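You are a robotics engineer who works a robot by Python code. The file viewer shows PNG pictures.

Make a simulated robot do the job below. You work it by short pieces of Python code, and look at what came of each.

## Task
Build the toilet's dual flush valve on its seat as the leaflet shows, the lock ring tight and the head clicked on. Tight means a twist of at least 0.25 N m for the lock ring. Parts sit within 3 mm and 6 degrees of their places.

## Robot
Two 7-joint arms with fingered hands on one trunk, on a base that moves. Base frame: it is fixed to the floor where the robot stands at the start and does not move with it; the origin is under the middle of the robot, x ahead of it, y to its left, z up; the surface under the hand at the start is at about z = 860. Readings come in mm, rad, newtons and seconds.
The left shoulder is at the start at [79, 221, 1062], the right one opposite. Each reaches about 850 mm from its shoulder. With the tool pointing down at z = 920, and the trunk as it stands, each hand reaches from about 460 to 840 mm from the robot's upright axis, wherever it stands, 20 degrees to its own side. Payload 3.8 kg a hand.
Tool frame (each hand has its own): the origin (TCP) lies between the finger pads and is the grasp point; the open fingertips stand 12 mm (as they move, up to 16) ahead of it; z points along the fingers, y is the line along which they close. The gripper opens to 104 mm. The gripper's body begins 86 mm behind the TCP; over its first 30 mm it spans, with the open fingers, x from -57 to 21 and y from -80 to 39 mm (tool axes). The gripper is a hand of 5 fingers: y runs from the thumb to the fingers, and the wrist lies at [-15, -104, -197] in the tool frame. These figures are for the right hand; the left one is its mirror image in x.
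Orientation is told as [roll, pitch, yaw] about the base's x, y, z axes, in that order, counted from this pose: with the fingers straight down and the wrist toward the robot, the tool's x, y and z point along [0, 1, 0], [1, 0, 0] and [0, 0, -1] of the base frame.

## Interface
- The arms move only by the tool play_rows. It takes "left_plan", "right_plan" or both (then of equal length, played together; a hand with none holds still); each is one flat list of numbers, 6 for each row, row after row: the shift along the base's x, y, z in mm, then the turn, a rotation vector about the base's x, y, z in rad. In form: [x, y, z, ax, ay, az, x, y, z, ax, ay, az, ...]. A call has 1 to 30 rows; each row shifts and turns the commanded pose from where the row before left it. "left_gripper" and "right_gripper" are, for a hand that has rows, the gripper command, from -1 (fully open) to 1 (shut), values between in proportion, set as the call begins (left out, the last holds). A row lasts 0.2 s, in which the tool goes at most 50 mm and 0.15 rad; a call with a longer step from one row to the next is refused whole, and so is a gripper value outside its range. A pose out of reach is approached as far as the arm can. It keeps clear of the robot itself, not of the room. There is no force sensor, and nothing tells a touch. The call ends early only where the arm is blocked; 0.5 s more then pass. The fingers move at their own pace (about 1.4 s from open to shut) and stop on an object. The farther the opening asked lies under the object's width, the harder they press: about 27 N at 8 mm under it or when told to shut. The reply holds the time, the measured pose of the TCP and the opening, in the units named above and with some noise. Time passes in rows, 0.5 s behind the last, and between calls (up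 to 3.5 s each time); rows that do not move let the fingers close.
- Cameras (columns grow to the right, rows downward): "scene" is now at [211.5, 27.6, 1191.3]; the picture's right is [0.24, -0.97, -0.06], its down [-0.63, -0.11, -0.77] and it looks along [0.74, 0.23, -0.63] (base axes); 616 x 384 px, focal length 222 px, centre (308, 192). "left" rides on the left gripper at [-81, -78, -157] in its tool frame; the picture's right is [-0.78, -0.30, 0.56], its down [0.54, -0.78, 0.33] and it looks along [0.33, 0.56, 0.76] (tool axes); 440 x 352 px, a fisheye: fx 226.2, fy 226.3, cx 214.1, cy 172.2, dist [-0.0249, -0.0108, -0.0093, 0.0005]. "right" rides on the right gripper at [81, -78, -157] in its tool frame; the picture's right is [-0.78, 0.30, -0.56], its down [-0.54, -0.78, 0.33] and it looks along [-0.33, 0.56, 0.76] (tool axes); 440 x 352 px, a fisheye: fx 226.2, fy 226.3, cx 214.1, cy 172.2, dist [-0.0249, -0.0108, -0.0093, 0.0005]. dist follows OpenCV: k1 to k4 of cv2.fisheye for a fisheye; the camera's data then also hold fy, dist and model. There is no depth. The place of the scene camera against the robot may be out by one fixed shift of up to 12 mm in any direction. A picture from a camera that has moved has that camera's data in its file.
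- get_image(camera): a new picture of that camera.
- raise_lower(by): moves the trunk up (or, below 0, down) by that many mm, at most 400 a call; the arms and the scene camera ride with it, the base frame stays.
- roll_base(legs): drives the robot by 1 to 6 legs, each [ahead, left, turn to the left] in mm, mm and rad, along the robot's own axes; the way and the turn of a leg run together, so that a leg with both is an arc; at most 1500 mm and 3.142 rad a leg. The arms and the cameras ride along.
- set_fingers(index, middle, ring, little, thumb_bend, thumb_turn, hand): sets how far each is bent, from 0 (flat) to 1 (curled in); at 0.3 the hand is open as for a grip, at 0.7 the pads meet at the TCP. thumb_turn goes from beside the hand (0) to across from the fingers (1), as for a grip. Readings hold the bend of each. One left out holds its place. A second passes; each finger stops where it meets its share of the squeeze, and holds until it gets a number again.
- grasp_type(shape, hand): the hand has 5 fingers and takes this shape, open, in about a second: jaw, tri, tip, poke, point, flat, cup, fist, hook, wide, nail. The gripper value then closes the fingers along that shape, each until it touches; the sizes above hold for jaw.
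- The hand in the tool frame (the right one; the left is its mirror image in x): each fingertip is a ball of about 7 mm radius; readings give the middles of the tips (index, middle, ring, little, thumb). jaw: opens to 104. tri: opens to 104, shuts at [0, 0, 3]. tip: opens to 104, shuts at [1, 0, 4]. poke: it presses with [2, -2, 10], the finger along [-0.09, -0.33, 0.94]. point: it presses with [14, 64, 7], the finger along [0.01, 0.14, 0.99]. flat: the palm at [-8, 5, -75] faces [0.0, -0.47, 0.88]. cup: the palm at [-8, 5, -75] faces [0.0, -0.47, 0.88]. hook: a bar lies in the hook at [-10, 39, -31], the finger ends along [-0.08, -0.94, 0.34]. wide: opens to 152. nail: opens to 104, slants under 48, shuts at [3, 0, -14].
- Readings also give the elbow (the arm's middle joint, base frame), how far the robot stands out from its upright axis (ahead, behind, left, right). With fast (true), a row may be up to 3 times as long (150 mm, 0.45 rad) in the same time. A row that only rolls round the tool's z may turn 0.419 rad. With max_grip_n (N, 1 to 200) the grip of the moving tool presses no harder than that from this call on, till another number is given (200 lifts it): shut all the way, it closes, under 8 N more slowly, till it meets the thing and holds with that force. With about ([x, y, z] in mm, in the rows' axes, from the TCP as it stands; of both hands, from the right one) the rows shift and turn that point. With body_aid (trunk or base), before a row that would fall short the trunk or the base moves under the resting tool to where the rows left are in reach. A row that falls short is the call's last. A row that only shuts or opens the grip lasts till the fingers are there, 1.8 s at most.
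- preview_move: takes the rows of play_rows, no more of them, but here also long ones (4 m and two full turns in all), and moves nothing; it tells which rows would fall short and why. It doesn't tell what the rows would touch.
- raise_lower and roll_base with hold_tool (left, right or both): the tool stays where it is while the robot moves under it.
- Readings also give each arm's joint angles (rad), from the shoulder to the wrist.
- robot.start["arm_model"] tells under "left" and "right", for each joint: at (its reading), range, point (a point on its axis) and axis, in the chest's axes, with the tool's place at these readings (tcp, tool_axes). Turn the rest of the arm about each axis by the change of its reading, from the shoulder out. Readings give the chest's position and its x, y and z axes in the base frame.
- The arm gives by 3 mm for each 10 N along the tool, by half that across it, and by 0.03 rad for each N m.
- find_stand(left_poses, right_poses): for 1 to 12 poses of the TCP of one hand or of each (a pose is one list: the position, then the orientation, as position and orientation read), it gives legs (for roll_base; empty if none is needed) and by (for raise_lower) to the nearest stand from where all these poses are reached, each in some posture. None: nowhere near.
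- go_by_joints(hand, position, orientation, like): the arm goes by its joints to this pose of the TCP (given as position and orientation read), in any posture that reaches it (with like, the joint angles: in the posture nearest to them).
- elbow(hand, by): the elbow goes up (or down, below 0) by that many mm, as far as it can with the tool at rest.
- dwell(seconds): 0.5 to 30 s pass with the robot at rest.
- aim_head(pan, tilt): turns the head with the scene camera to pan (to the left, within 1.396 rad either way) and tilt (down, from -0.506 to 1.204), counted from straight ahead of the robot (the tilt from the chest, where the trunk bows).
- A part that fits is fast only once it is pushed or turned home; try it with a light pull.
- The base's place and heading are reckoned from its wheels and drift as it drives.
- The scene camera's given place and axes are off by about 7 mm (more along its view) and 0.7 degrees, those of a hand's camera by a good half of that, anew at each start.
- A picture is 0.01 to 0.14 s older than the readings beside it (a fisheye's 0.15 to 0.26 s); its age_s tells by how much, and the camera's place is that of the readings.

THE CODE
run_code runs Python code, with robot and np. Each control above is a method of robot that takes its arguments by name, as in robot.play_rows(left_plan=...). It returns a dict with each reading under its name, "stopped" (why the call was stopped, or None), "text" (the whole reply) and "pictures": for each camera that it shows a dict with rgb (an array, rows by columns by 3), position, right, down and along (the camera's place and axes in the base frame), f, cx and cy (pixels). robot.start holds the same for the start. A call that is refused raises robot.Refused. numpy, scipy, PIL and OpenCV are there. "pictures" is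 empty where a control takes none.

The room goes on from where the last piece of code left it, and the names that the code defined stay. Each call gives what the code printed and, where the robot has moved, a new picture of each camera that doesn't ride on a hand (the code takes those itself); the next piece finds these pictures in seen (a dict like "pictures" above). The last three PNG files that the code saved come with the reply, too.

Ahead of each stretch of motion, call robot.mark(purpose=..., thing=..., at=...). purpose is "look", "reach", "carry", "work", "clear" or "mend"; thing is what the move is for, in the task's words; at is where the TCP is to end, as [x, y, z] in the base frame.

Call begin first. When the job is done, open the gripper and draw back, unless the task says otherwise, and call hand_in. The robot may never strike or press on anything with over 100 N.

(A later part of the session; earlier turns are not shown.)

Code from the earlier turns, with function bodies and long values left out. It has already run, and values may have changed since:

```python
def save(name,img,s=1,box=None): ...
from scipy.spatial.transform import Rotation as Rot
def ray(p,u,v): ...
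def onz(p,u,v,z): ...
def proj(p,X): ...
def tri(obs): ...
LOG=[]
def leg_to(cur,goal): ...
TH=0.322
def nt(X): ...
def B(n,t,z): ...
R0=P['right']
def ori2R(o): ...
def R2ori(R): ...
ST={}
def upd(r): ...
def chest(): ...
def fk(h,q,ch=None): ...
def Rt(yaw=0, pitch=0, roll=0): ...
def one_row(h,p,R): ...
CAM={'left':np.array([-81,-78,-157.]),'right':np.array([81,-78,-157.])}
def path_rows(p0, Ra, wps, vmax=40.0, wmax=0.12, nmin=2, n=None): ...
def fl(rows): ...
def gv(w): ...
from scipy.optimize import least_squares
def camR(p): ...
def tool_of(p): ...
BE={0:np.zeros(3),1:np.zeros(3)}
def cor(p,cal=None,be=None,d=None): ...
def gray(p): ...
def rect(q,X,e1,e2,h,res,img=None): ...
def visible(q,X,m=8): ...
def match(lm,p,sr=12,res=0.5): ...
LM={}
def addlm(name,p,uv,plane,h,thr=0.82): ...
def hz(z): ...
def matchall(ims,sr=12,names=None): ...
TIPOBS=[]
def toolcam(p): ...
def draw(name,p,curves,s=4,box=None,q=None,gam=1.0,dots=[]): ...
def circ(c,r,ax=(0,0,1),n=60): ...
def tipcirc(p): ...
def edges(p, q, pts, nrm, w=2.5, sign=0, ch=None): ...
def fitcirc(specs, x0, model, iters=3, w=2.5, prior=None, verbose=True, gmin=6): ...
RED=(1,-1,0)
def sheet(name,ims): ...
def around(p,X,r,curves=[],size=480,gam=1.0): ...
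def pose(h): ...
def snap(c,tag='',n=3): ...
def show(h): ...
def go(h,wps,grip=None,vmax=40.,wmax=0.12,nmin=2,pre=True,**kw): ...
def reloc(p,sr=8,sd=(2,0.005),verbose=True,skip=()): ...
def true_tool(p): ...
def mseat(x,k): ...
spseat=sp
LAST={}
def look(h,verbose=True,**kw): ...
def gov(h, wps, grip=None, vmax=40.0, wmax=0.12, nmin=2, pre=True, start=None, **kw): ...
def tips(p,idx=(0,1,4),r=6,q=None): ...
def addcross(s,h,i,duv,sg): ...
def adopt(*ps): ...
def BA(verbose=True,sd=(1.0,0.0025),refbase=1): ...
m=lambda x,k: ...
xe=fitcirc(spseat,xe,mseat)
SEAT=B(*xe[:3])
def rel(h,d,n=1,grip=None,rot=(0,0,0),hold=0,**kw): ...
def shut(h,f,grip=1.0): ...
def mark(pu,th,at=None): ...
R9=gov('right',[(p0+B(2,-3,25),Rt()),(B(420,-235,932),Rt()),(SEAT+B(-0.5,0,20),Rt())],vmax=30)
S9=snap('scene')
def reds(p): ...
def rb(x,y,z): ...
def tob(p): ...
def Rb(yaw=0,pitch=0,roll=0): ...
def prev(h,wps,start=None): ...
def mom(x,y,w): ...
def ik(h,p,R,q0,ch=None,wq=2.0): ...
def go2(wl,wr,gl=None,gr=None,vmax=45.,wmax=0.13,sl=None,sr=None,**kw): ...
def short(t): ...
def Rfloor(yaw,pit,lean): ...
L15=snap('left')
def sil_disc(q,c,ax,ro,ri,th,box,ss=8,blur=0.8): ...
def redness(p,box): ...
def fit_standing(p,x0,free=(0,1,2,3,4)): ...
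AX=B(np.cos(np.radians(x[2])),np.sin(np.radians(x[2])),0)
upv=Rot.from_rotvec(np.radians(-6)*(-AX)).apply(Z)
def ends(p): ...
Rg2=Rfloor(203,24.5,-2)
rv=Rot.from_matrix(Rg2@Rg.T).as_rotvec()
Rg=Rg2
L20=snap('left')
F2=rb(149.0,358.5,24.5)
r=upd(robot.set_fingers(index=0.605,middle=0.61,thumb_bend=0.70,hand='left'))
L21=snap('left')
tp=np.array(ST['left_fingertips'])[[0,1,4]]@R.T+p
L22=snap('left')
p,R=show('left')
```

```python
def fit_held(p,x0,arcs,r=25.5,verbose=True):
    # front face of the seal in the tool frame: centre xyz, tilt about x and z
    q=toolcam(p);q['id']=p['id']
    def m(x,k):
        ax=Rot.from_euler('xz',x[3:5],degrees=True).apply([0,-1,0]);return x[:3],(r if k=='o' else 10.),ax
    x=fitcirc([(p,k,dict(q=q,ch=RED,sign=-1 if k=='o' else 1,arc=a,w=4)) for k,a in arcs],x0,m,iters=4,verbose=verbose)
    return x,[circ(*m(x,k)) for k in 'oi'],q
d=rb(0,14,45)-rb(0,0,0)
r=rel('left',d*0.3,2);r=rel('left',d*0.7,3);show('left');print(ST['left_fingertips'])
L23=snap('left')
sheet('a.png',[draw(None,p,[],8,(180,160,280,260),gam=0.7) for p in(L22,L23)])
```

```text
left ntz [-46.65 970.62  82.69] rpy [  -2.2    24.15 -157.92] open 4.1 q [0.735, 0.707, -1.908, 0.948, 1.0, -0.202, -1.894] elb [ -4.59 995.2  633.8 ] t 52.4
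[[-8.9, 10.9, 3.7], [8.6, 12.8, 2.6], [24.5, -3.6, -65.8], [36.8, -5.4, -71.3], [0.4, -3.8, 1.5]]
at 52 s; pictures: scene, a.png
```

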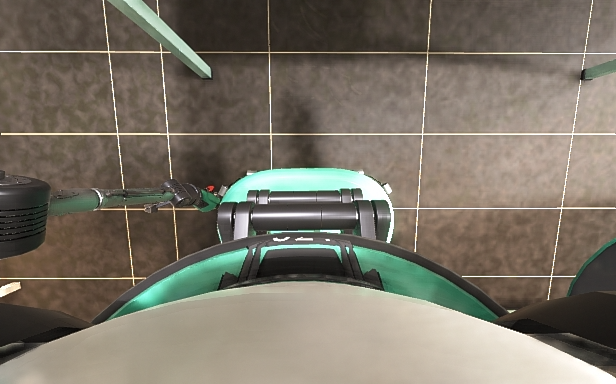

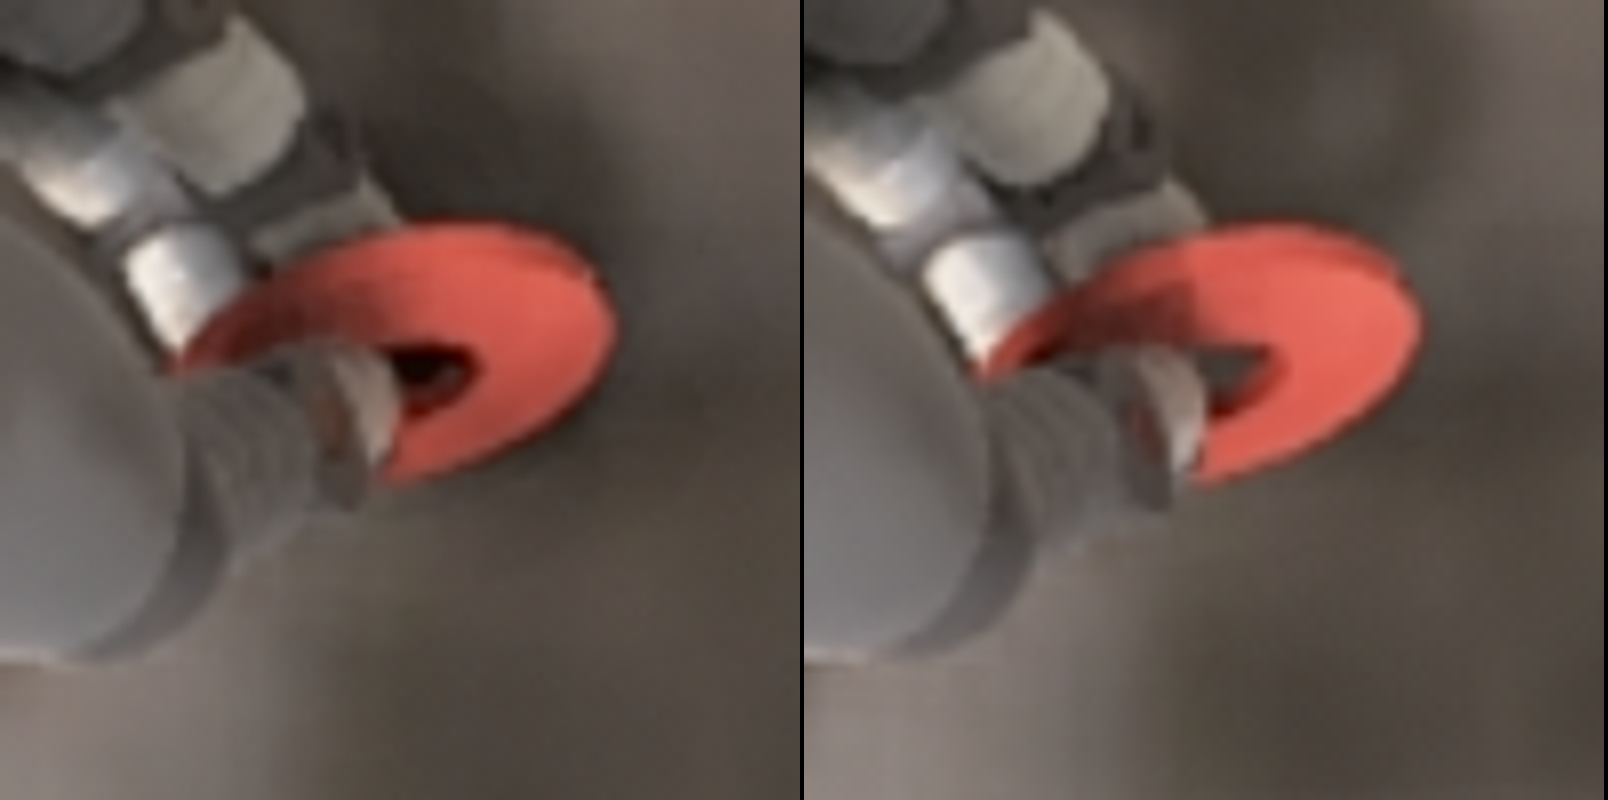

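```python
go('left',(rb(170,470,200),Rfloor(185,28,-8)),vmax=35)
r=upd(robot.raise_lower(by=300));show('left');show('right');print(ST['chest position'],ST['chest axes'],ST['trunk travel left (down, up)'],tob(fk('left',ST['left_joint angles'])[2][1]))
L24=snap('left')
def fit_held(p,x0):
    q=toolcam(p);box=np.array([195,175,275,235]);T=redness(p,box)
    f=p['f32'][box[1]:box[3],box[0]:box[2]]
    W=np.ones(T.shape);yy,xx=np.mgrid[box[1]:box[3],box[0]:box[2]]
    W[(xx<233)&(yy>200)]=0;W[xx<204]=0
    T=np.clip(T*1.3,0,1)
    ax=lambda x:Rot.from_euler('xz',x[3:5],degrees=True).apply([0,1,0])
    md=lambda x:np.clip(sil_disc(q,x[:3],ax(x),25.5,10,4.2,box)*1.2,0,1)
    s=least_squares(lambda y:np.r_[((md(y-1000)-T)*W).ravel(),(y[1]-1000-3.5)*0.3],np.array(x0)+1000,diff_step=2e-4);x=s.x-1000;print('held',x,s.cost)
    return x,[circ(x[:3]-2.1*ax(x),r_,ax(x)) for r_ in(25.5,10)],q
xh,C,q=fit_held(L23,[0,3,16,0,0]);xh,C,q=fit_held(L24,xh)
draw('a.png',L24,C,8,(180,160,280,260),q,0.7);
```

```text
left ntz [ -24.8  1076.73  198.52] rpy [  -9.21   27.77 -179.44] open 3.8 q [0.761, 1.216, -1.792, 1.501, 0.469, -0.431, -1.841] elb [ -18.23 1091.46  744.1 ] t 54.1
  err ntz [-1.    2.05 -1.48] deg [ 0.15 -0.06 -0.02]
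left ntz [ -24.11 1077.13  499.1 ] rpy [  -8.99   27.72 -179.25] open 3.7 q [0.48, 0.918, -1.806, 1.052, 1.147, -0.449, -2.468] elb [ -95.18 1040.92 1039.1 ] t 58.4
right ntz [ 203.28  307.47 1266.4 ] rpy [  0.13 -20.18  19.53] open 78.8 q [1.279, 1.805, -0.583, 2.244, -1.312, 1.028, -2.88] elb [-209.16   96.98 1267.2 ] t 58.4
[-387.8, 508.9, 1229.5] [[0.9469, 0.3146, -0.0661], [-0.3153, 0.949, -0.0001], [0.0627, 0.0209, 0.9978]] [-300.0, 156.0] [  27.18  221.59 1227.06]
held [ 3.24 10.42 29.58  5.08 -1.71] 25.250561989317227
held [ 3.56 12.2  30.61  5.45  3.53] 12.89123057762628
at 58 s; pictures: scene, a.png
```

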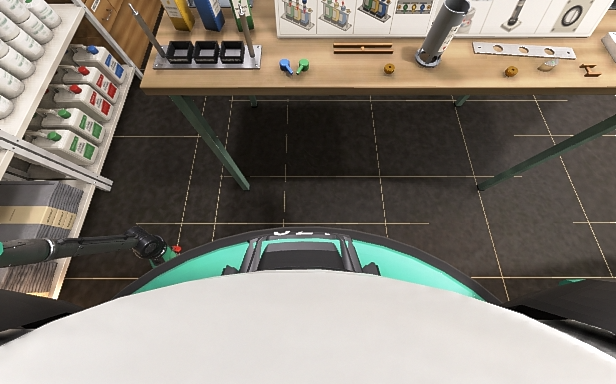

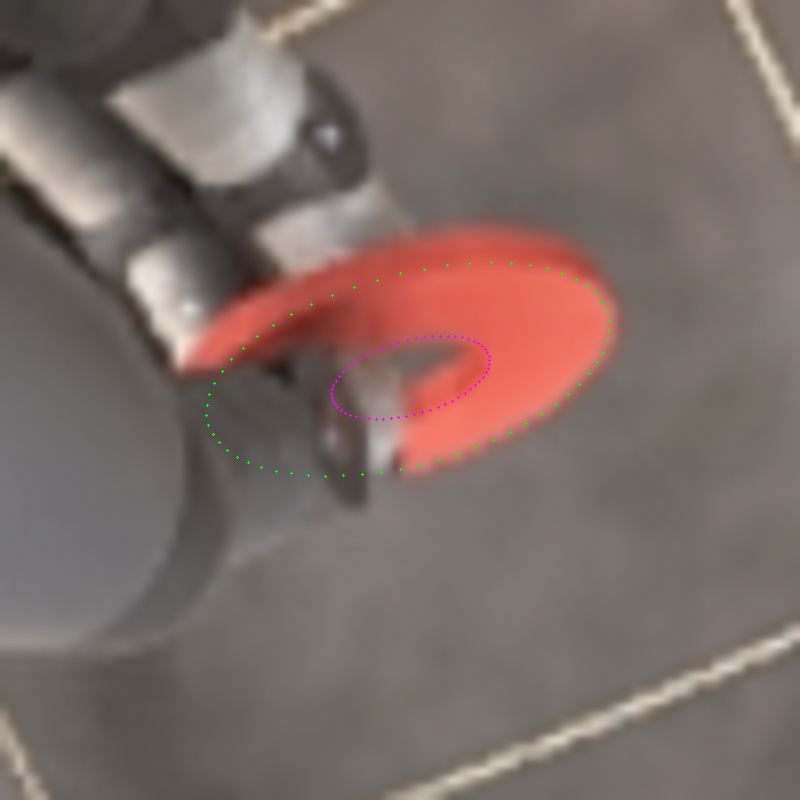

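```python
S24=snap('scene');q=cor(S24)
print('shelf foot',nt(onz(q,110,187,0)),'table corner',nt(onz(q,143,82,860)),'housing',nt(onz(q,428,58,862)))
# planned stand for the look: n=+40
cp,cR=chest()
def chest_at(n,t,h=TH,cx=None):
    b=tob(cp);Rz=Rot.from_euler('z',h).as_matrix();Rb_=Rot.from_euler('z',-ST['robot x, y, heading'][2]).as_matrix()@cR
    return B(n,t,0)+Rz@b,Rz@Rb_
for q0 in([0.5,0.9,-1.8,1.0,1.1,-0.4,-2.4],[1.0,0.6,-1.0,1.5,1,-1,-1],[1.0,0.6,-1.0,1.5,1.2,-1,1],[1.0,0.6,-1.0,1.5,-1.5,1,1]):
    qq,e=ik('left',B(443,-275,925),Rt(90,45),np.array(q0),chest_at(-110,-330));print(qq,round(e,1),nt(fk('left',qq,chest_at(-110,-330))[2][3]))
    qq,e=ik('left',rb(380,260,1080),Rb(90,45),np.array(q0));print('   carry',qq,round(e,1))
for (x,y,z,yaw,pit) in[(650,-150,1270,0,0),(700,-150,1270,0,0),(700,-150,1270,-40,0),(680,-100,1280,-60,0),(680,-100,1280,-90,0),(720,-150,1300,0,-10)]:
    R=Rb(yaw,pit);print((x,y,z,yaw,pit),tob(rb(x,y,z)+R@CAM['right']),short(prev('right',(rb(x,y,z),R))))
```

```text
shelf foot [ 413.7  1834.12    0.  ] table corner [ 360.17 1015.26  860.  ] housing [429.6  271.01 862.  ]
[ 2.13  0.28 -2.57  1.84  1.46 -0.49 -3.  ] 121.8 [ 179.99  -43.48 1340.38]
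   carry [-0.15  2.57 -0.31  2.51  0.97 -0.12 -3.  ] 157.9
[ 2.13  0.28 -2.57  1.84  1.46 -0.49 -3.  ] 121.8 [ 179.99  -43.5  1340.39]
   carry [ 1.23  1.05 -0.8   2.45  1.7  -2.01 -3.  ] 173.8
[ 1.13  0.42 -1.04  1.31  1.15 -1.62  2.3 ] 0.0 [ 166.34  -12.25 1105.39]
   carry [ 1.16  1.39 -0.86  2.11  1.73 -1.73  2.28] 0.0
[ 1.33  0.49 -1.37  1.31 -1.74  1.45 -0.78] 0.0 [ 177.62    4.06 1151.85]
   carry [ 1.14  1.39 -0.83  2.11 -1.41  1.74 -0.86] 0.0
(650, -150, 1270, 0, 0) [ 572.  -69. 1427.] ok
(700, -150, 1270, 0, 0) [ 622.  -69. 1427.] ok
(700, -150, 1270, -40, 0) [ 692.31  -37.81 1427.  ] r1 the arm is stretched 15.0/0.052
(680, -100, 1280, -60, 0) [ 711.15    8.05 1437.  ] r1 the arm is stretched 31.0/0.122
(680, -100, 1280, -90, 0) [ 761.  -22. 1437.] r1 the arm is stretched 59.0/0.332
(720, -150, 1300, 0, -10) [ 615.92  -69.   1441.07] ok
at 58 s; pictures: scene
```

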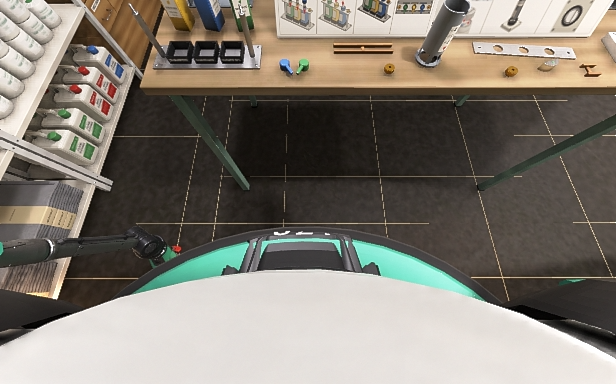

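```python
mark('carry','the seal',SEAT+[0,0,25])
pg,Rg=rb(390,270,1130),Rb(90,45)
qq,e=ik('left',pg,Rg,np.array([1.16,1.39,-0.86,2.11,1.73,-1.73,2.28]));print(qq,e)
r=upd(robot.go_by_joints(hand='left',position=fl(pg),orientation=fl(R2ori(Rg)),like=fl(qq)));show('left')
L25=snap('left');print(reds(L25))
if any(abs(c[0][0]-235)<25 and c[1]>300 for c in reds(L25)):
    mark('look','the float, the head and the second button')
    upd(robot.aim_head(pan=0.0,tilt=0.6))
    go('right',(rb(700,-150,1275),Rb(0,0)))
    g=B(40,480,0);r=upd(robot.roll_base(legs=[leg_to(ST['robot x, y, heading'],[g[0],g[1],TH])]));BASE=4;print(ST['robot x, y, heading'])
    R26=snap('right');S26=snap('scene');save('a.png',R26['rgb'],3)
draw('b.png',L25,[],8,(180,160,280,260),gam=0.7);
```

```text
[ 1.27  1.32 -0.81  2.01  1.78 -1.88  2.28] 0.007031829692160938
left ntz [ 195.44  874.71 1129.77] rpy [-0.4  45.16 89.61] open 3.7 q [1.271, 1.326, -0.813, 2.009, 1.78, -1.878, 2.279] elb [ -70.4  1105.08 1212.8 ] t 63.7
[([234.9, 201.1], 763)]
right ntz [ 507.8   457.83 1275.06] rpy [-0.22  0.04 -0.17] open 78.8 q [1.972, 0.024, -1.019, 0.267, -2.173, 1.408, -2.937] elb [ 104.27  401.33 1336.  ] t 67.7
  err ntz [2.84 4.2  0.06] deg [-0.22  0.05 -0.05]
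[-115.7, 466.5, 0.313]
at 71 s; pictures: scene, a.png, b.png
```

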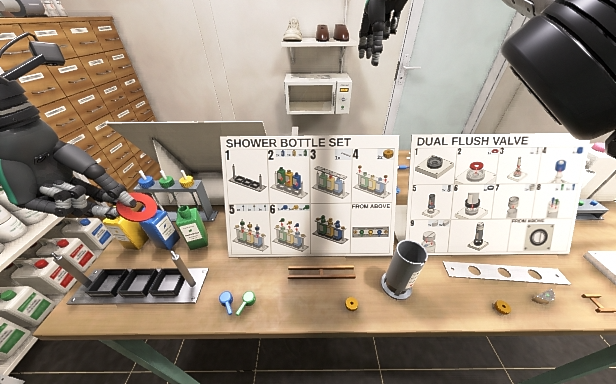

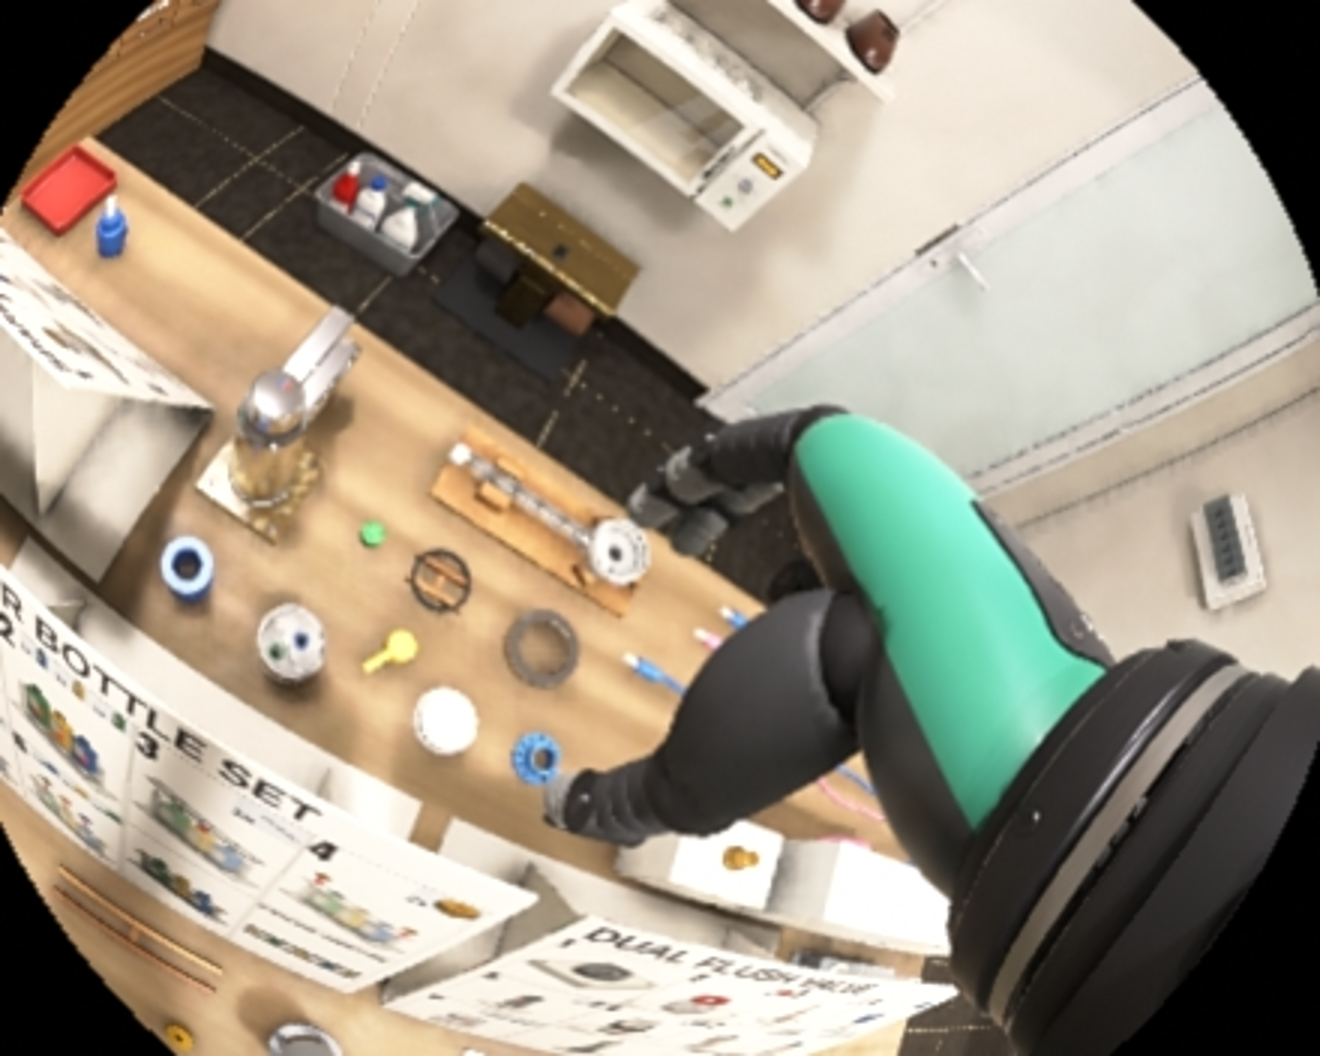

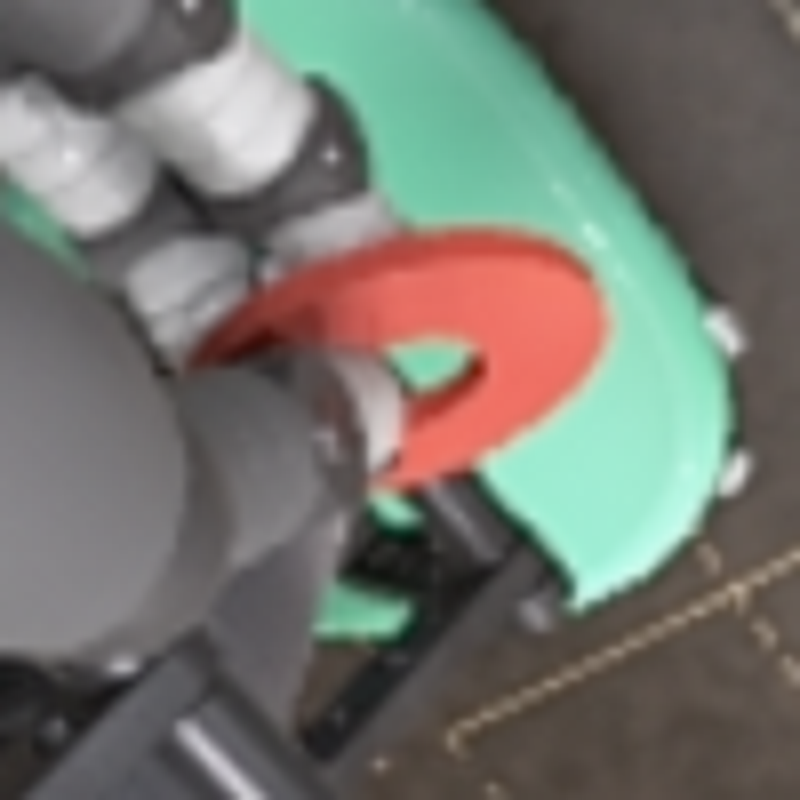

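```python
q=cor(R26)
for n,(u,v,z) in dict(float_=(62,187,900),head=(97,213,900),foot1=(140,267,862),foot2=(30,196,862),topR=(178,299,1140),far=(150,130,860),base=(88,175,865)).items(): print(n,nt(onz(q,u,v,z)))
g=B(40,130,0);r=upd(robot.roll_base(legs=[leg_to(ST['robot x, y, heading'],[g[0],g[1],TH])]));BASE=5;print(ST['robot x, y, heading'])
R27=snap('right');S27=snap('scene');save('a.png',R27['rgb'],3)
```

```text
float_ [773.46 516.09 900.  ]
head [767.95 410.44 900.  ]
foot1 [704.44 252.34 862.  ]
foot2 [711.05 587.73 862.  ]
topR [ 662.67  260.83 1140.  ]
far [1076.95  402.03  860.  ]
base [846.78 480.35 865.  ]
[0.6, 136.8, 0.321]
at 73 s; pictures: scene, a.png
```

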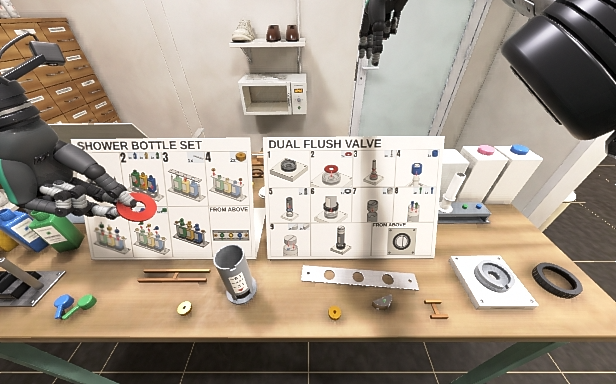

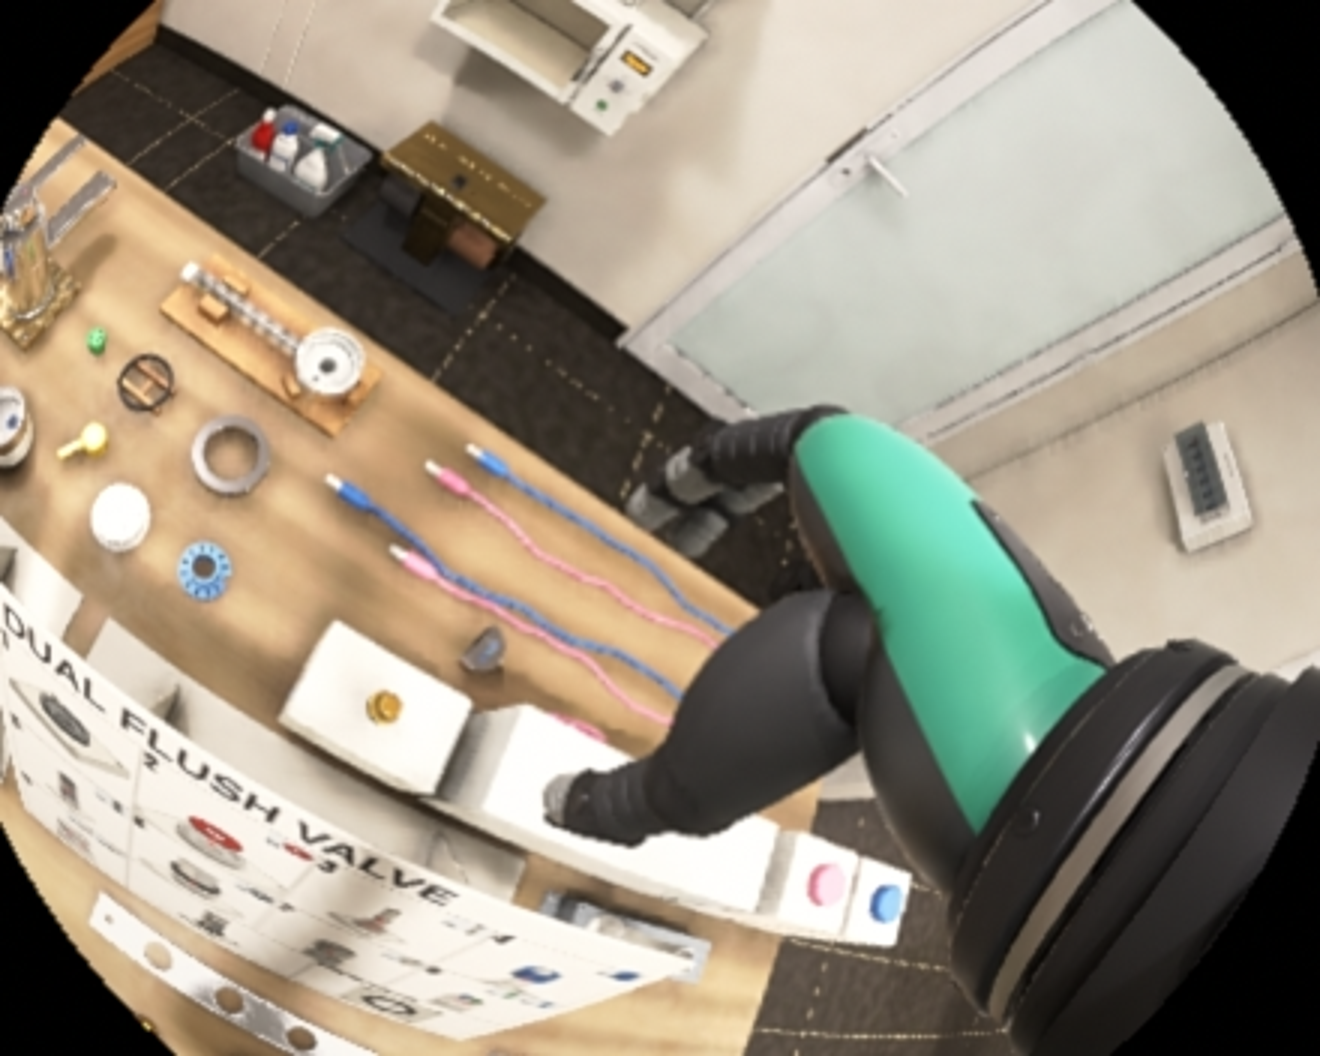

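```python
print('btn2',nt(onz(cor(R27),160.5,216,878)))
mark('carry','the seal',SEAT+[0,0,25])
g=B(-100,-300,0);r=upd(robot.roll_base(legs=[leg_to(ST['robot x, y, heading'],[g[0],g[1],TH])]));BASE=6;print(ST['robot x, y, heading'])
upd(robot.aim_head(pan=0.0,tilt=0.72))
go2([(B(420,-150,1060),Rt(90,45)),(B(440,-235,975),Rt(90,45))],[(B(520,-440,1150),Rt(0,0)),(B(490,-430,1030),Rt(0,0))],vmax=35)
S28=snap('scene');L28=snap('left');R28=snap('right')
def rebase(p,sr=25):
    # find the odometry error of this stand from one picture
    b=p['base'];BE.setdefault(b,np.zeros(3));p['d']=None
    for it in range(2):
        ob=[(k,match(l,p,sr if it==0 else 5)) for k,l in LM.items() if not l.get('gone') and len(l['obs'])>=3];ob=[(k,o) for k,o in ob if o is not None]
        X=np.array([LM[k]['X'] for k,_ in ob]);O=np.array([o for _,o in ob])
        s=least_squares(lambda be:(proj(cor(p,be=be),X)-O).ravel(),BE[b],loss='cauchy',f_scale=1.0,x_scale=[1,1,.002]);BE[b]=s.x
    print('base',b,nt(np.r_[BE[b][:2],0])[:2],BE[b][2]*1e3,len(ob),np.median(np.abs(s.fun)))
rebase(S28)
for p in(S28,L28,R28): reloc(p)
save('a.png',L28['rgb'],3);save('b.png',R28['rgb'],3)
```

```text
btn2 [854.25 -88.17 878.  ]
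[-6.9, -324.3, 0.304]
left ntz [ 438.54 -234.86  973.57] rpy [ 0.36 45.1  90.05] open 2.9 q [1.283, 0.565, -1.162, 1.419, 1.344, -1.627, 2.368] elb [ 175.61   44.51 1144.6 ] t 80.1
right ntz [ 489.87 -429.88 1028.52] rpy [-0.16  0.08  0.  ] open 78.8 q [1.316, 0.597, -1.145, 1.588, -2.33, 1.388, -2.276] elb [ 157.91 -674.96 1159.9 ] t 80.1
base 6 [ 4.1  -2.68] 11.883717599664058 15 0.09285659886981534
reloc 45 scene 15 / 15 med 0.15 d ntz [-0.09  0.37  0.1 ] mrad [-0.26  0.16 -0.51]
reloc 46 left 8 / 8 med 0.11 d ntz [ 3.69 -0.63  1.4 ] mrad [-0.33 -4.02 -1.54]
reloc 47 right 3 / 3 med 0.11 d ntz [-1.82 -0.84  2.44] mrad [-1.78 -1.32  6.43]
at 80 s; pictures: scene, a.png, b.png
```

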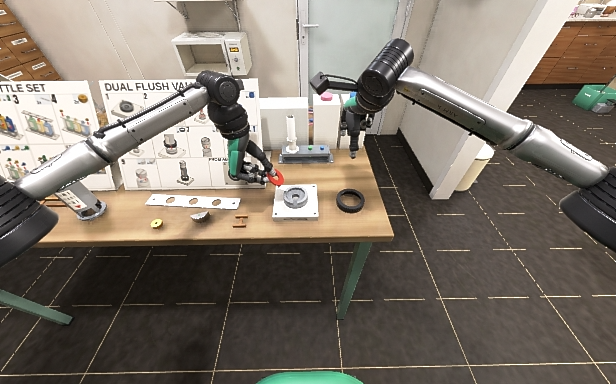

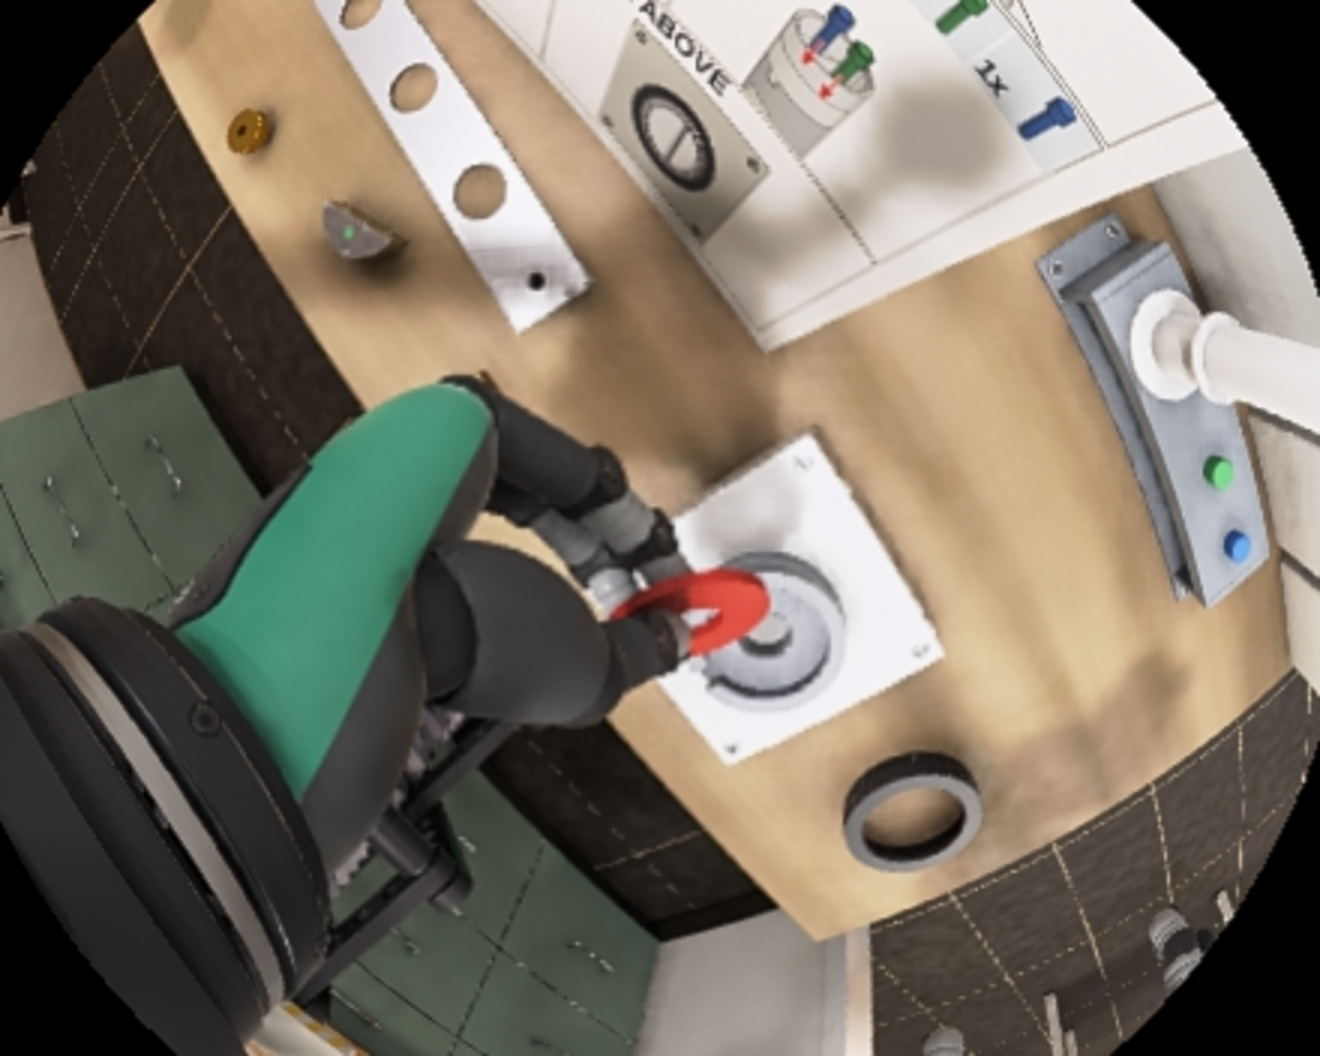

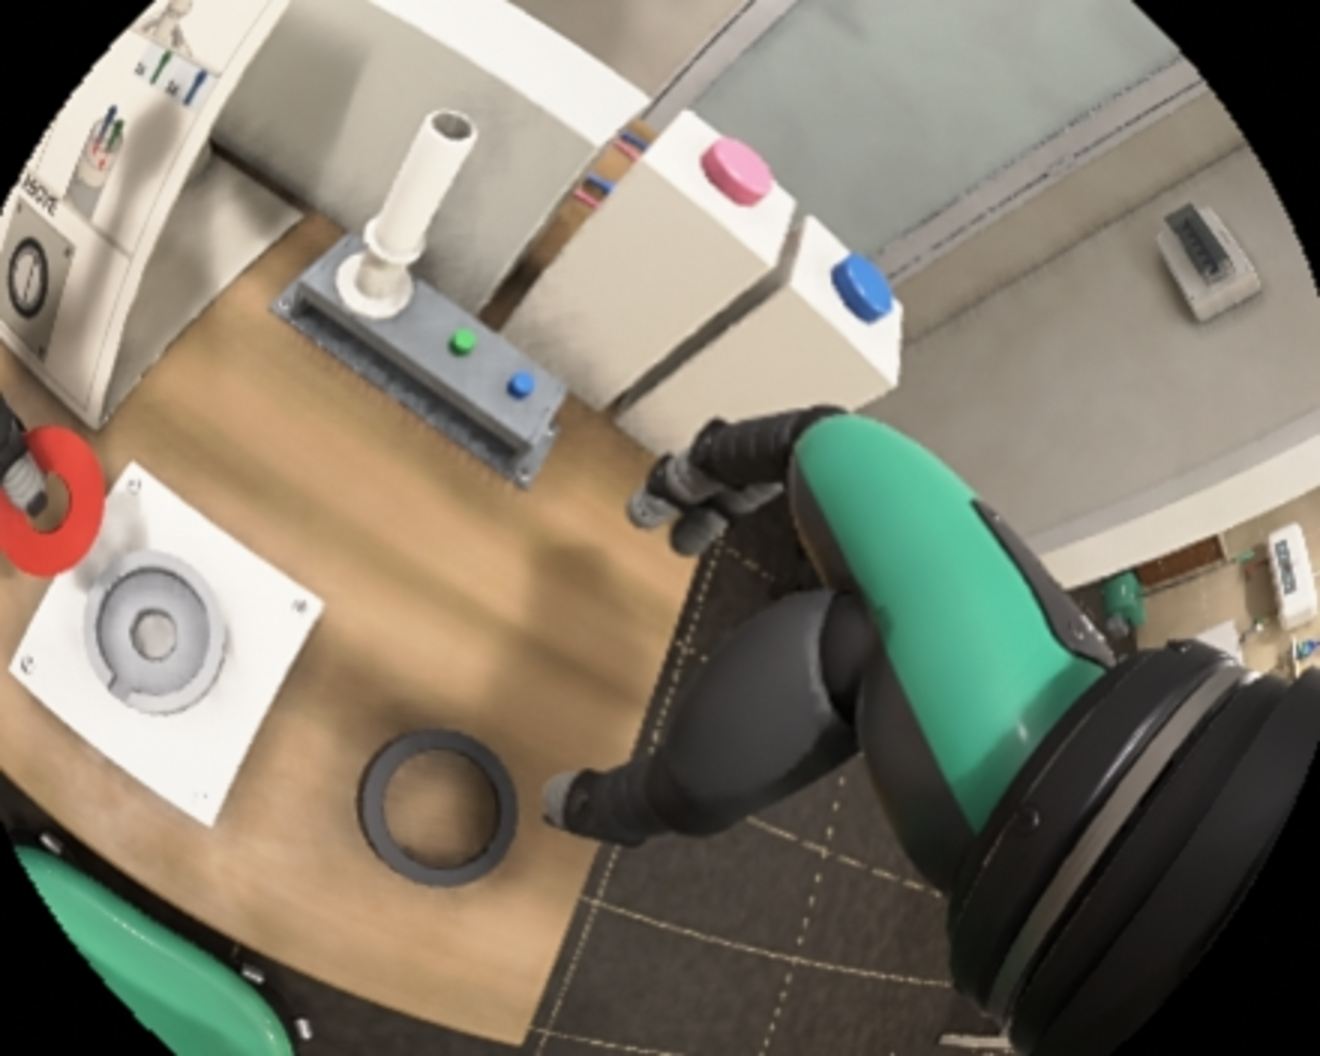

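```python
addlm('NL',R9,(119.2,242.7),hz(879),7,0.65)
addlm('rk1',L28,(352,89),hz(863),6,0.7);addlm('rk2',L28,(370.3,76.7),hz(863),6,0.7)
for k,(u,v) in dict(pink=(247,55),bluec=(289,94)).items():
    X,e=tri([(cor(R28),u,v),(cor(R0),*{'pink':(219.5,95.5),'bluec':(256,114.5)}[k])]);print(k,nt(X),e);addlm(k,R28,(u,v),hz(X[2]),22,0.75)
adopt(S28,L28,R28,R9,S9)
new=['NL','rk1','rk2','pink','bluec'];ims=[p for p in LOG if p['base'] in(0,1,6) and p.get('d') is not None]
matchall(ims,8,new)
for k in new: print(k,sorted(LM[k]['obs']))
T15=np.array(L15['rd']['left_fingertips'])
TIPOBS+=[(L15,T15[0],np.array([170+380/8-.5,140+262/8-.5]),1.),(L15,T15[1],np.array([170+262/8-.5,140+347/8-.5]),1.),(L15,T15[4],np.array([170+528/8-.5,140+848/8-.5]),1.5)]
BA()
for p in(S28,L28,R28): reloc(p)
adopt(S28,L28,R28)
spseat2=spseat+[(R28,'in',dict(sign=1,arc=[(-160,160)],w=1.5)),(R28,'hole',dict(w=1.5)),(R9,'in',dict(sign=1,arc=[(0,160),(195,230)],w=1.5)),(R9,'out',dict(sign=-1,arc=[(70,160)],w=1.5)),(L28,'in',dict(sign=1,arc=[(200,400)],w=1.5))]
xe=fitcirc(spseat2,xe,mseat);SEAT=B(*xe[:3])
pl,Rl=true_tool(L28)
def mheld(x,k):
    ax=Rl@Rot.from_euler('xz',x[3:5],degrees=True).apply([0,-1,0]);c=pl+Rl@x[:3]
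    return {'o':(c+2*ax,25.5,ax),'i':(c+2*ax,10.,ax),'b':(c-2*ax,25.5,ax)}[k]
xh=np.array([-2,4,16,0,0.])
C=[circ(*mheld(xh,k)) for k in 'oib']
sheet('a.png',[around(p,mheld(xh,'o')[0],36,C,500,0.8) for p in(L28,R28,S28)]);print(ST['left_fingertips'])
```

```text
pink [ 740.01 -386.24 1045.62] [array([-0.8,  0.1]), array([ 0.6, -0.2])]
bluec [ 738.45 -478.45 1046.97] [array([-0.9, -0. ]), array([ 0.7, -0.1])]
NL [3, 6, 7, 9, 13, 15, 18, 19, 45, 47]
rk1 [18, 46]
rk2 [46]
pink [47]
bluec [47]
scene [  1.34   0.77   8.45 -13.11   3.86  13.51  -2.5   -5.41  -5.62] +- [0.59 3.12 1.81 1.16 1.79 1.34 1.36 1.24 3.49]
left [-3.2   2.93 -0.43 -7.11  0.67 -1.58] +- [0.6  0.59 0.88 1.89 1.75 1.84]
right [ 2.81 -2.66 -3.17 -2.62  1.89  0.47] +- [0.51 0.51 0.7  1.8  1.57 1.66]
{0: array([ 1.08, -0.48,  2.16]), 6: array([ 5.26, -1.06, 11.66])} h4 [ 445.46 -110.76  863.07] plate [ 441.98 -287.54  879.25]
reloc 45 scene 16 / 16 med 0.15 d ntz [-0.58  0.69 -0.21] mrad [-0.25 -0.12 -0.54]
reloc 46 left 8 / 8 med 0.09 d ntz [ 1.11 -0.69  1.02] mrad [ 0.64 -3.06 -0.29]
reloc 47 right 3 / 4 med 0.09 d ntz [-1.21 -0.02  0.83] mrad [-0.68 -1.54  2.53]
 fit [ 441.28 -287.69  899.92   26.67   33.1   890.4    10.7   879.     33.  ] [(7, 'in', 64, 0.25), (7, 'hole', 68, 0.25), (9, 'in', 64, 0.25), (9, 'hole', 72, 0.25), (3, 'in', 62, 0.25), (3, 'hole', 72, 0.31), (9, 'out', 17, 0.13), (7, 'out', 20, 0.06), (3, 'out', 19, 0.12), (4, 'in', 64, 0.13), (4, 'hole', 72, 0.25), (11, 'in', 64, 0.13), (11, 'hole', 72, 0.62), (47, 'in', 64, 0.25), (47, 'hole', 68, 0.75), (18, 'in', 38, 0.25), (18, 'out', 18, 0.14), (46, 'in', 40, 0.25)]
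[[-7.5, 11.3, 4.1], [8.4, 11.8, 3.4], [24.5, -3.6, -65.8], [36.8, -5.4, -71.3], [-0.4, -2.3, 2.7]]
at 80 s; pictures: a.png
```

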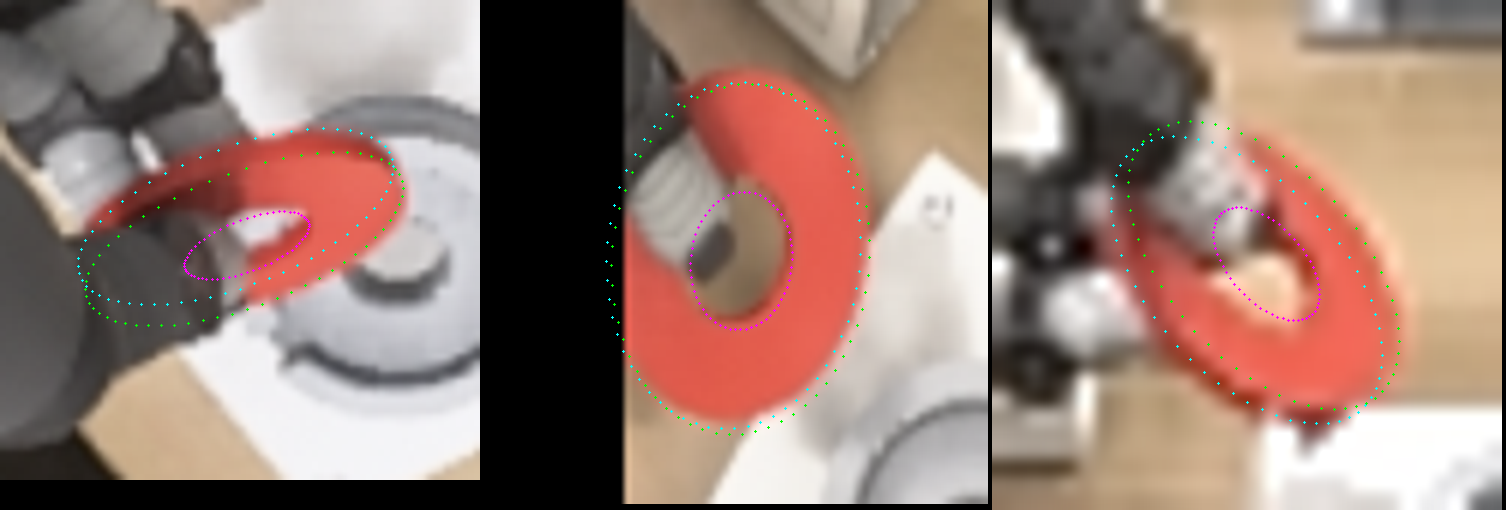

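```python
o=dict(ch=RED,sign=-1,w=3)
xh=fitcirc([(R28,'o',dict(o,arc=(200,400))),(R28,'i',dict(ch=RED,sign=1,w=3,arc=(-20,60))),(L28,'o',dict(o,arc=(255,335))),(L28,'b',dict(o,arc=(0,100))),(S28,'o',dict(o,arc=(290,380))),(S28,'b',dict(o,arc=(160,250)))],xh,mheld,iters=4)
C=[circ(*mheld(xh,k)) for k in 'oib']
sheet('a.png',[around(p,mheld(xh,'o')[0],36,C,500,0.8) for p in(L28,R28,S28)])
print(nt(mheld(xh,'o')[2]),nt(pl))
# side sketch of the planned pose
import matplotlib;matplotlib.use('Agg')
```

```text
fit [-2.69  3.36 13.77  2.13  3.28] [(47, 'o', 40, 0.0), (47, 'i', 16, 0.13), (46, 'o', 16, 0.12), (46, 'b', 20, 0.12), (45, 'o', 18, 0.25), (45, 'b', 18, 0.06)]
[-0.05 -0.68  0.73] [ 443.94 -231.7   974.31]
Traceback (most recent call last):
  File "code51", line 8, in <module>
    import matplotlib;matplotlib.use('Agg')
    ^^^^^^^^^^^^^^^^^
ModuleNotFoundError: No module named 'matplotlib'
at 80 s; pictures: a.png
```

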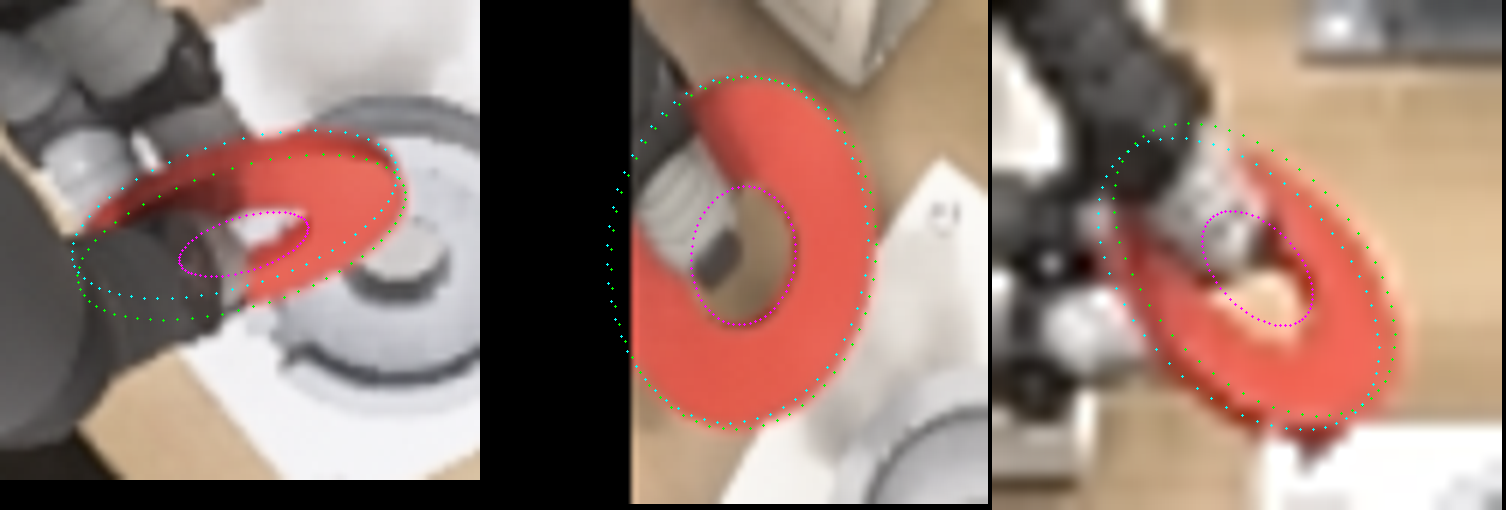

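```python
axw=mheld(xh,'o')[2];hd=-np.array([axw[0],axw[1],0]);hd/=np.linalg.norm(hd);al=np.arccos(axw[2]);print(nt(hd),np.degrees(al))
cgoal=SEAT*[1,1,0]+hd*(-4.5)+[0,0,893.0+25.5*np.sin(al)+2*np.cos(al)]
pgoal=cgoal-Rl@xh[:3];print(nt(pgoal))
LAST['left']=L28
mark('carry','the seal',pgoal)
L29=gov('left',[(pgoal+hd*12+[0,0,25],Rl),(pgoal+hd*2+[0,0,9],Rl)],vmax=20)
R29=look('right');S29=snap('scene');reloc(S29)
def mw(x,k):
    ax=B(np.sin(np.radians(x[3]))*np.cos(np.radians(x[4])),np.sin(np.radians(x[3]))*np.sin(np.radians(x[4])),np.cos(np.radians(x[3])));c=B(*x[:3])
    return {'o':(c+2*ax,25.5,ax),'i':(c+2*ax,10.,ax),'b':(c-2*ax,25.5,ax)}[k]
def sealfit(Lp,Rp,Sp):
    p,R=true_tool(Lp);x0=np.r_[nt(p+R@xh[:3]),43,-94]
    x=fitcirc([(Rp,'o',dict(o,arc=(150,400))),(Rp,'i',dict(ch=RED,sign=1,w=3,arc=(-20,60))),(Lp,'o',dict(o,arc=(255,335))),(Lp,'b',dict(o,arc=(0,100))),(Sp,'o',dict(o,arc=(290,380))),(Sp,'b',dict(o,arc=(160,250)))],x0,mw,iters=4)
    print('predicted',x0,'to go',nt(cgoal)-x[:3])
    C=[circ(*mw(x,k)) for k in 'ob']+[circ(SEAT,26.6),circ(SEAT,33.1)]
    sheet('a.png',[around(p,SEAT+[0,0,8],45,C,500,0.8) for p in(Lp,Rp,Sp)]);return x
x=sealfit(L29,R29,S29)
```

```text
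[ 0.07  1.   -0.  ] 42.89296924551107
[ 438.21 -284.82  923.93]
left ntz [ 434.84 -288.27  933.19] rpy [ 0.4  45.19 90.15] open 3.3 q [1.253, 0.443, -1.23, 1.356, 1.292, -1.548, 2.429] elb [ 186.92    4.79 1126.8 ] t 81.4
reloc 48 left 6 / 6 med 0.17 d ntz [-0.13  1.15  1.51] mrad [ 0.21 -5.21  0.08]
  true left [ 440.   -283.41  934.29] rpy [-0.02 45.18 90.52]
  err ntz [ 1.64 -0.59  1.36] deg [-0.11 -0.09  0.09]
reloc 49 right 4 / 4 med 0.17 d ntz [-0.84  0.68  0.27] mrad [ 0.19 -3.48  5.29]
  true right [ 494.79 -425.9  1028.77] rpy [-0.05 -0.02  0.83]
reloc 50 scene 14 / 14 med 0.11 d ntz [-1.36  1.64 -0.67] mrad [-1.54 -1.96 -0.81]
 fit [ 443.24 -290.84  921.99   42.76  -94.34] [(49, 'o', 50, 0.13), (49, 'i', 16, 0.19), (48, 'o', 16, 0.13), (48, 'b', 20, 0.11), (50, 'o', 17, 0.25), (50, 'b', 18, 0.2)]
predicted [ 442.76 -290.79  922.2    43.    -94.  ] to go [ -2.3   -1.33 -10.16]
at 81 s; pictures: scene, a.png
```

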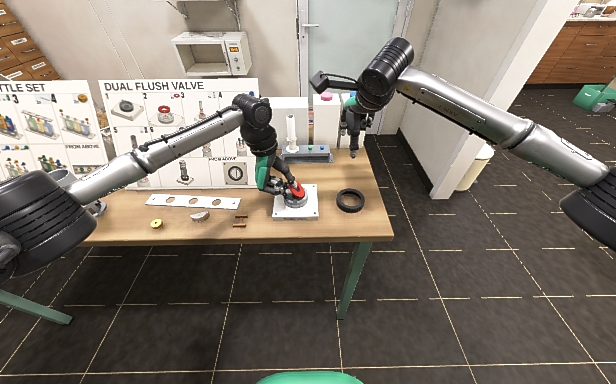

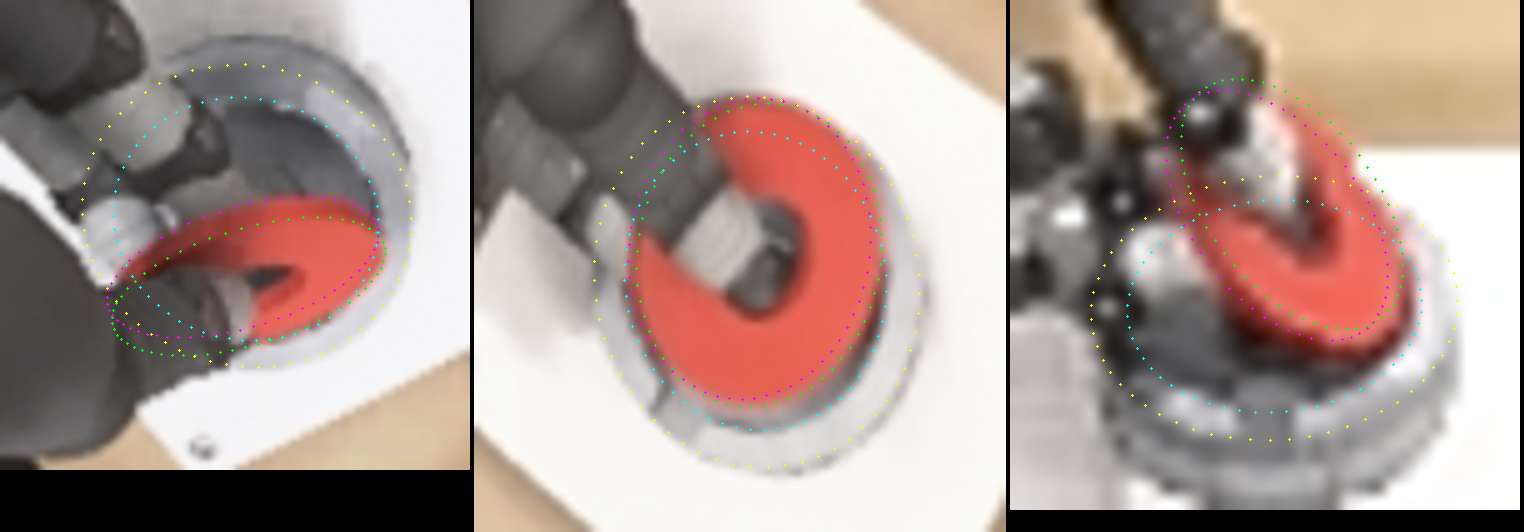

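```python
rel('left',B(-2.2,-1.3,-9.8),3);show('left')
L30=look('left');R30=look('right');S30=snap('scene');reloc(S30)
x=sealfit(L30,R30,S30)
```

```text
left ntz [ 431.26 -287.83  924.85] rpy [ 0.16 45.18 90.06] open 3.3 q [1.237, 0.445, -1.236, 1.361, 1.281, -1.532, 2.433] elb [ 184.81   11.09 1126.  ] t 82.5
reloc 51 left 6 / 6 med 0.07 d ntz [ 1.06 -0.28  0.25] mrad [-0.5  -2.82 -1.24]
  true left [ 437.14 -284.46  924.91] rpy [-0.07 45.21 90.5 ]
reloc 52 right 3 / 3 med 0.19 d ntz [-2.06 -0.29  2.42] mrad [-0.53 -0.99  5.78]
  true right [ 493.33 -425.49 1031.23] rpy [-0.19  0.05  1.06]
reloc 53 scene 14 / 14 med 0.11 d ntz [-0.51  0.89 -1.18] mrad [-0.77 -1.58  0.32]
 fit [ 439.22 -292.29  913.23   38.34  -94.05] [(52, 'o', 50, 0.12), (52, 'i', 16, 0.26), (51, 'o', 16, 0.43), (51, 'b', 20, 0.13), (53, 'o', 18, 0.25), (53, 'b', 18, 0.49)]
predicted [ 439.92 -291.84  912.82   43.    -94.  ] to go [ 1.72  0.12 -1.41]
at 82 s; pictures: scene, a.png
```

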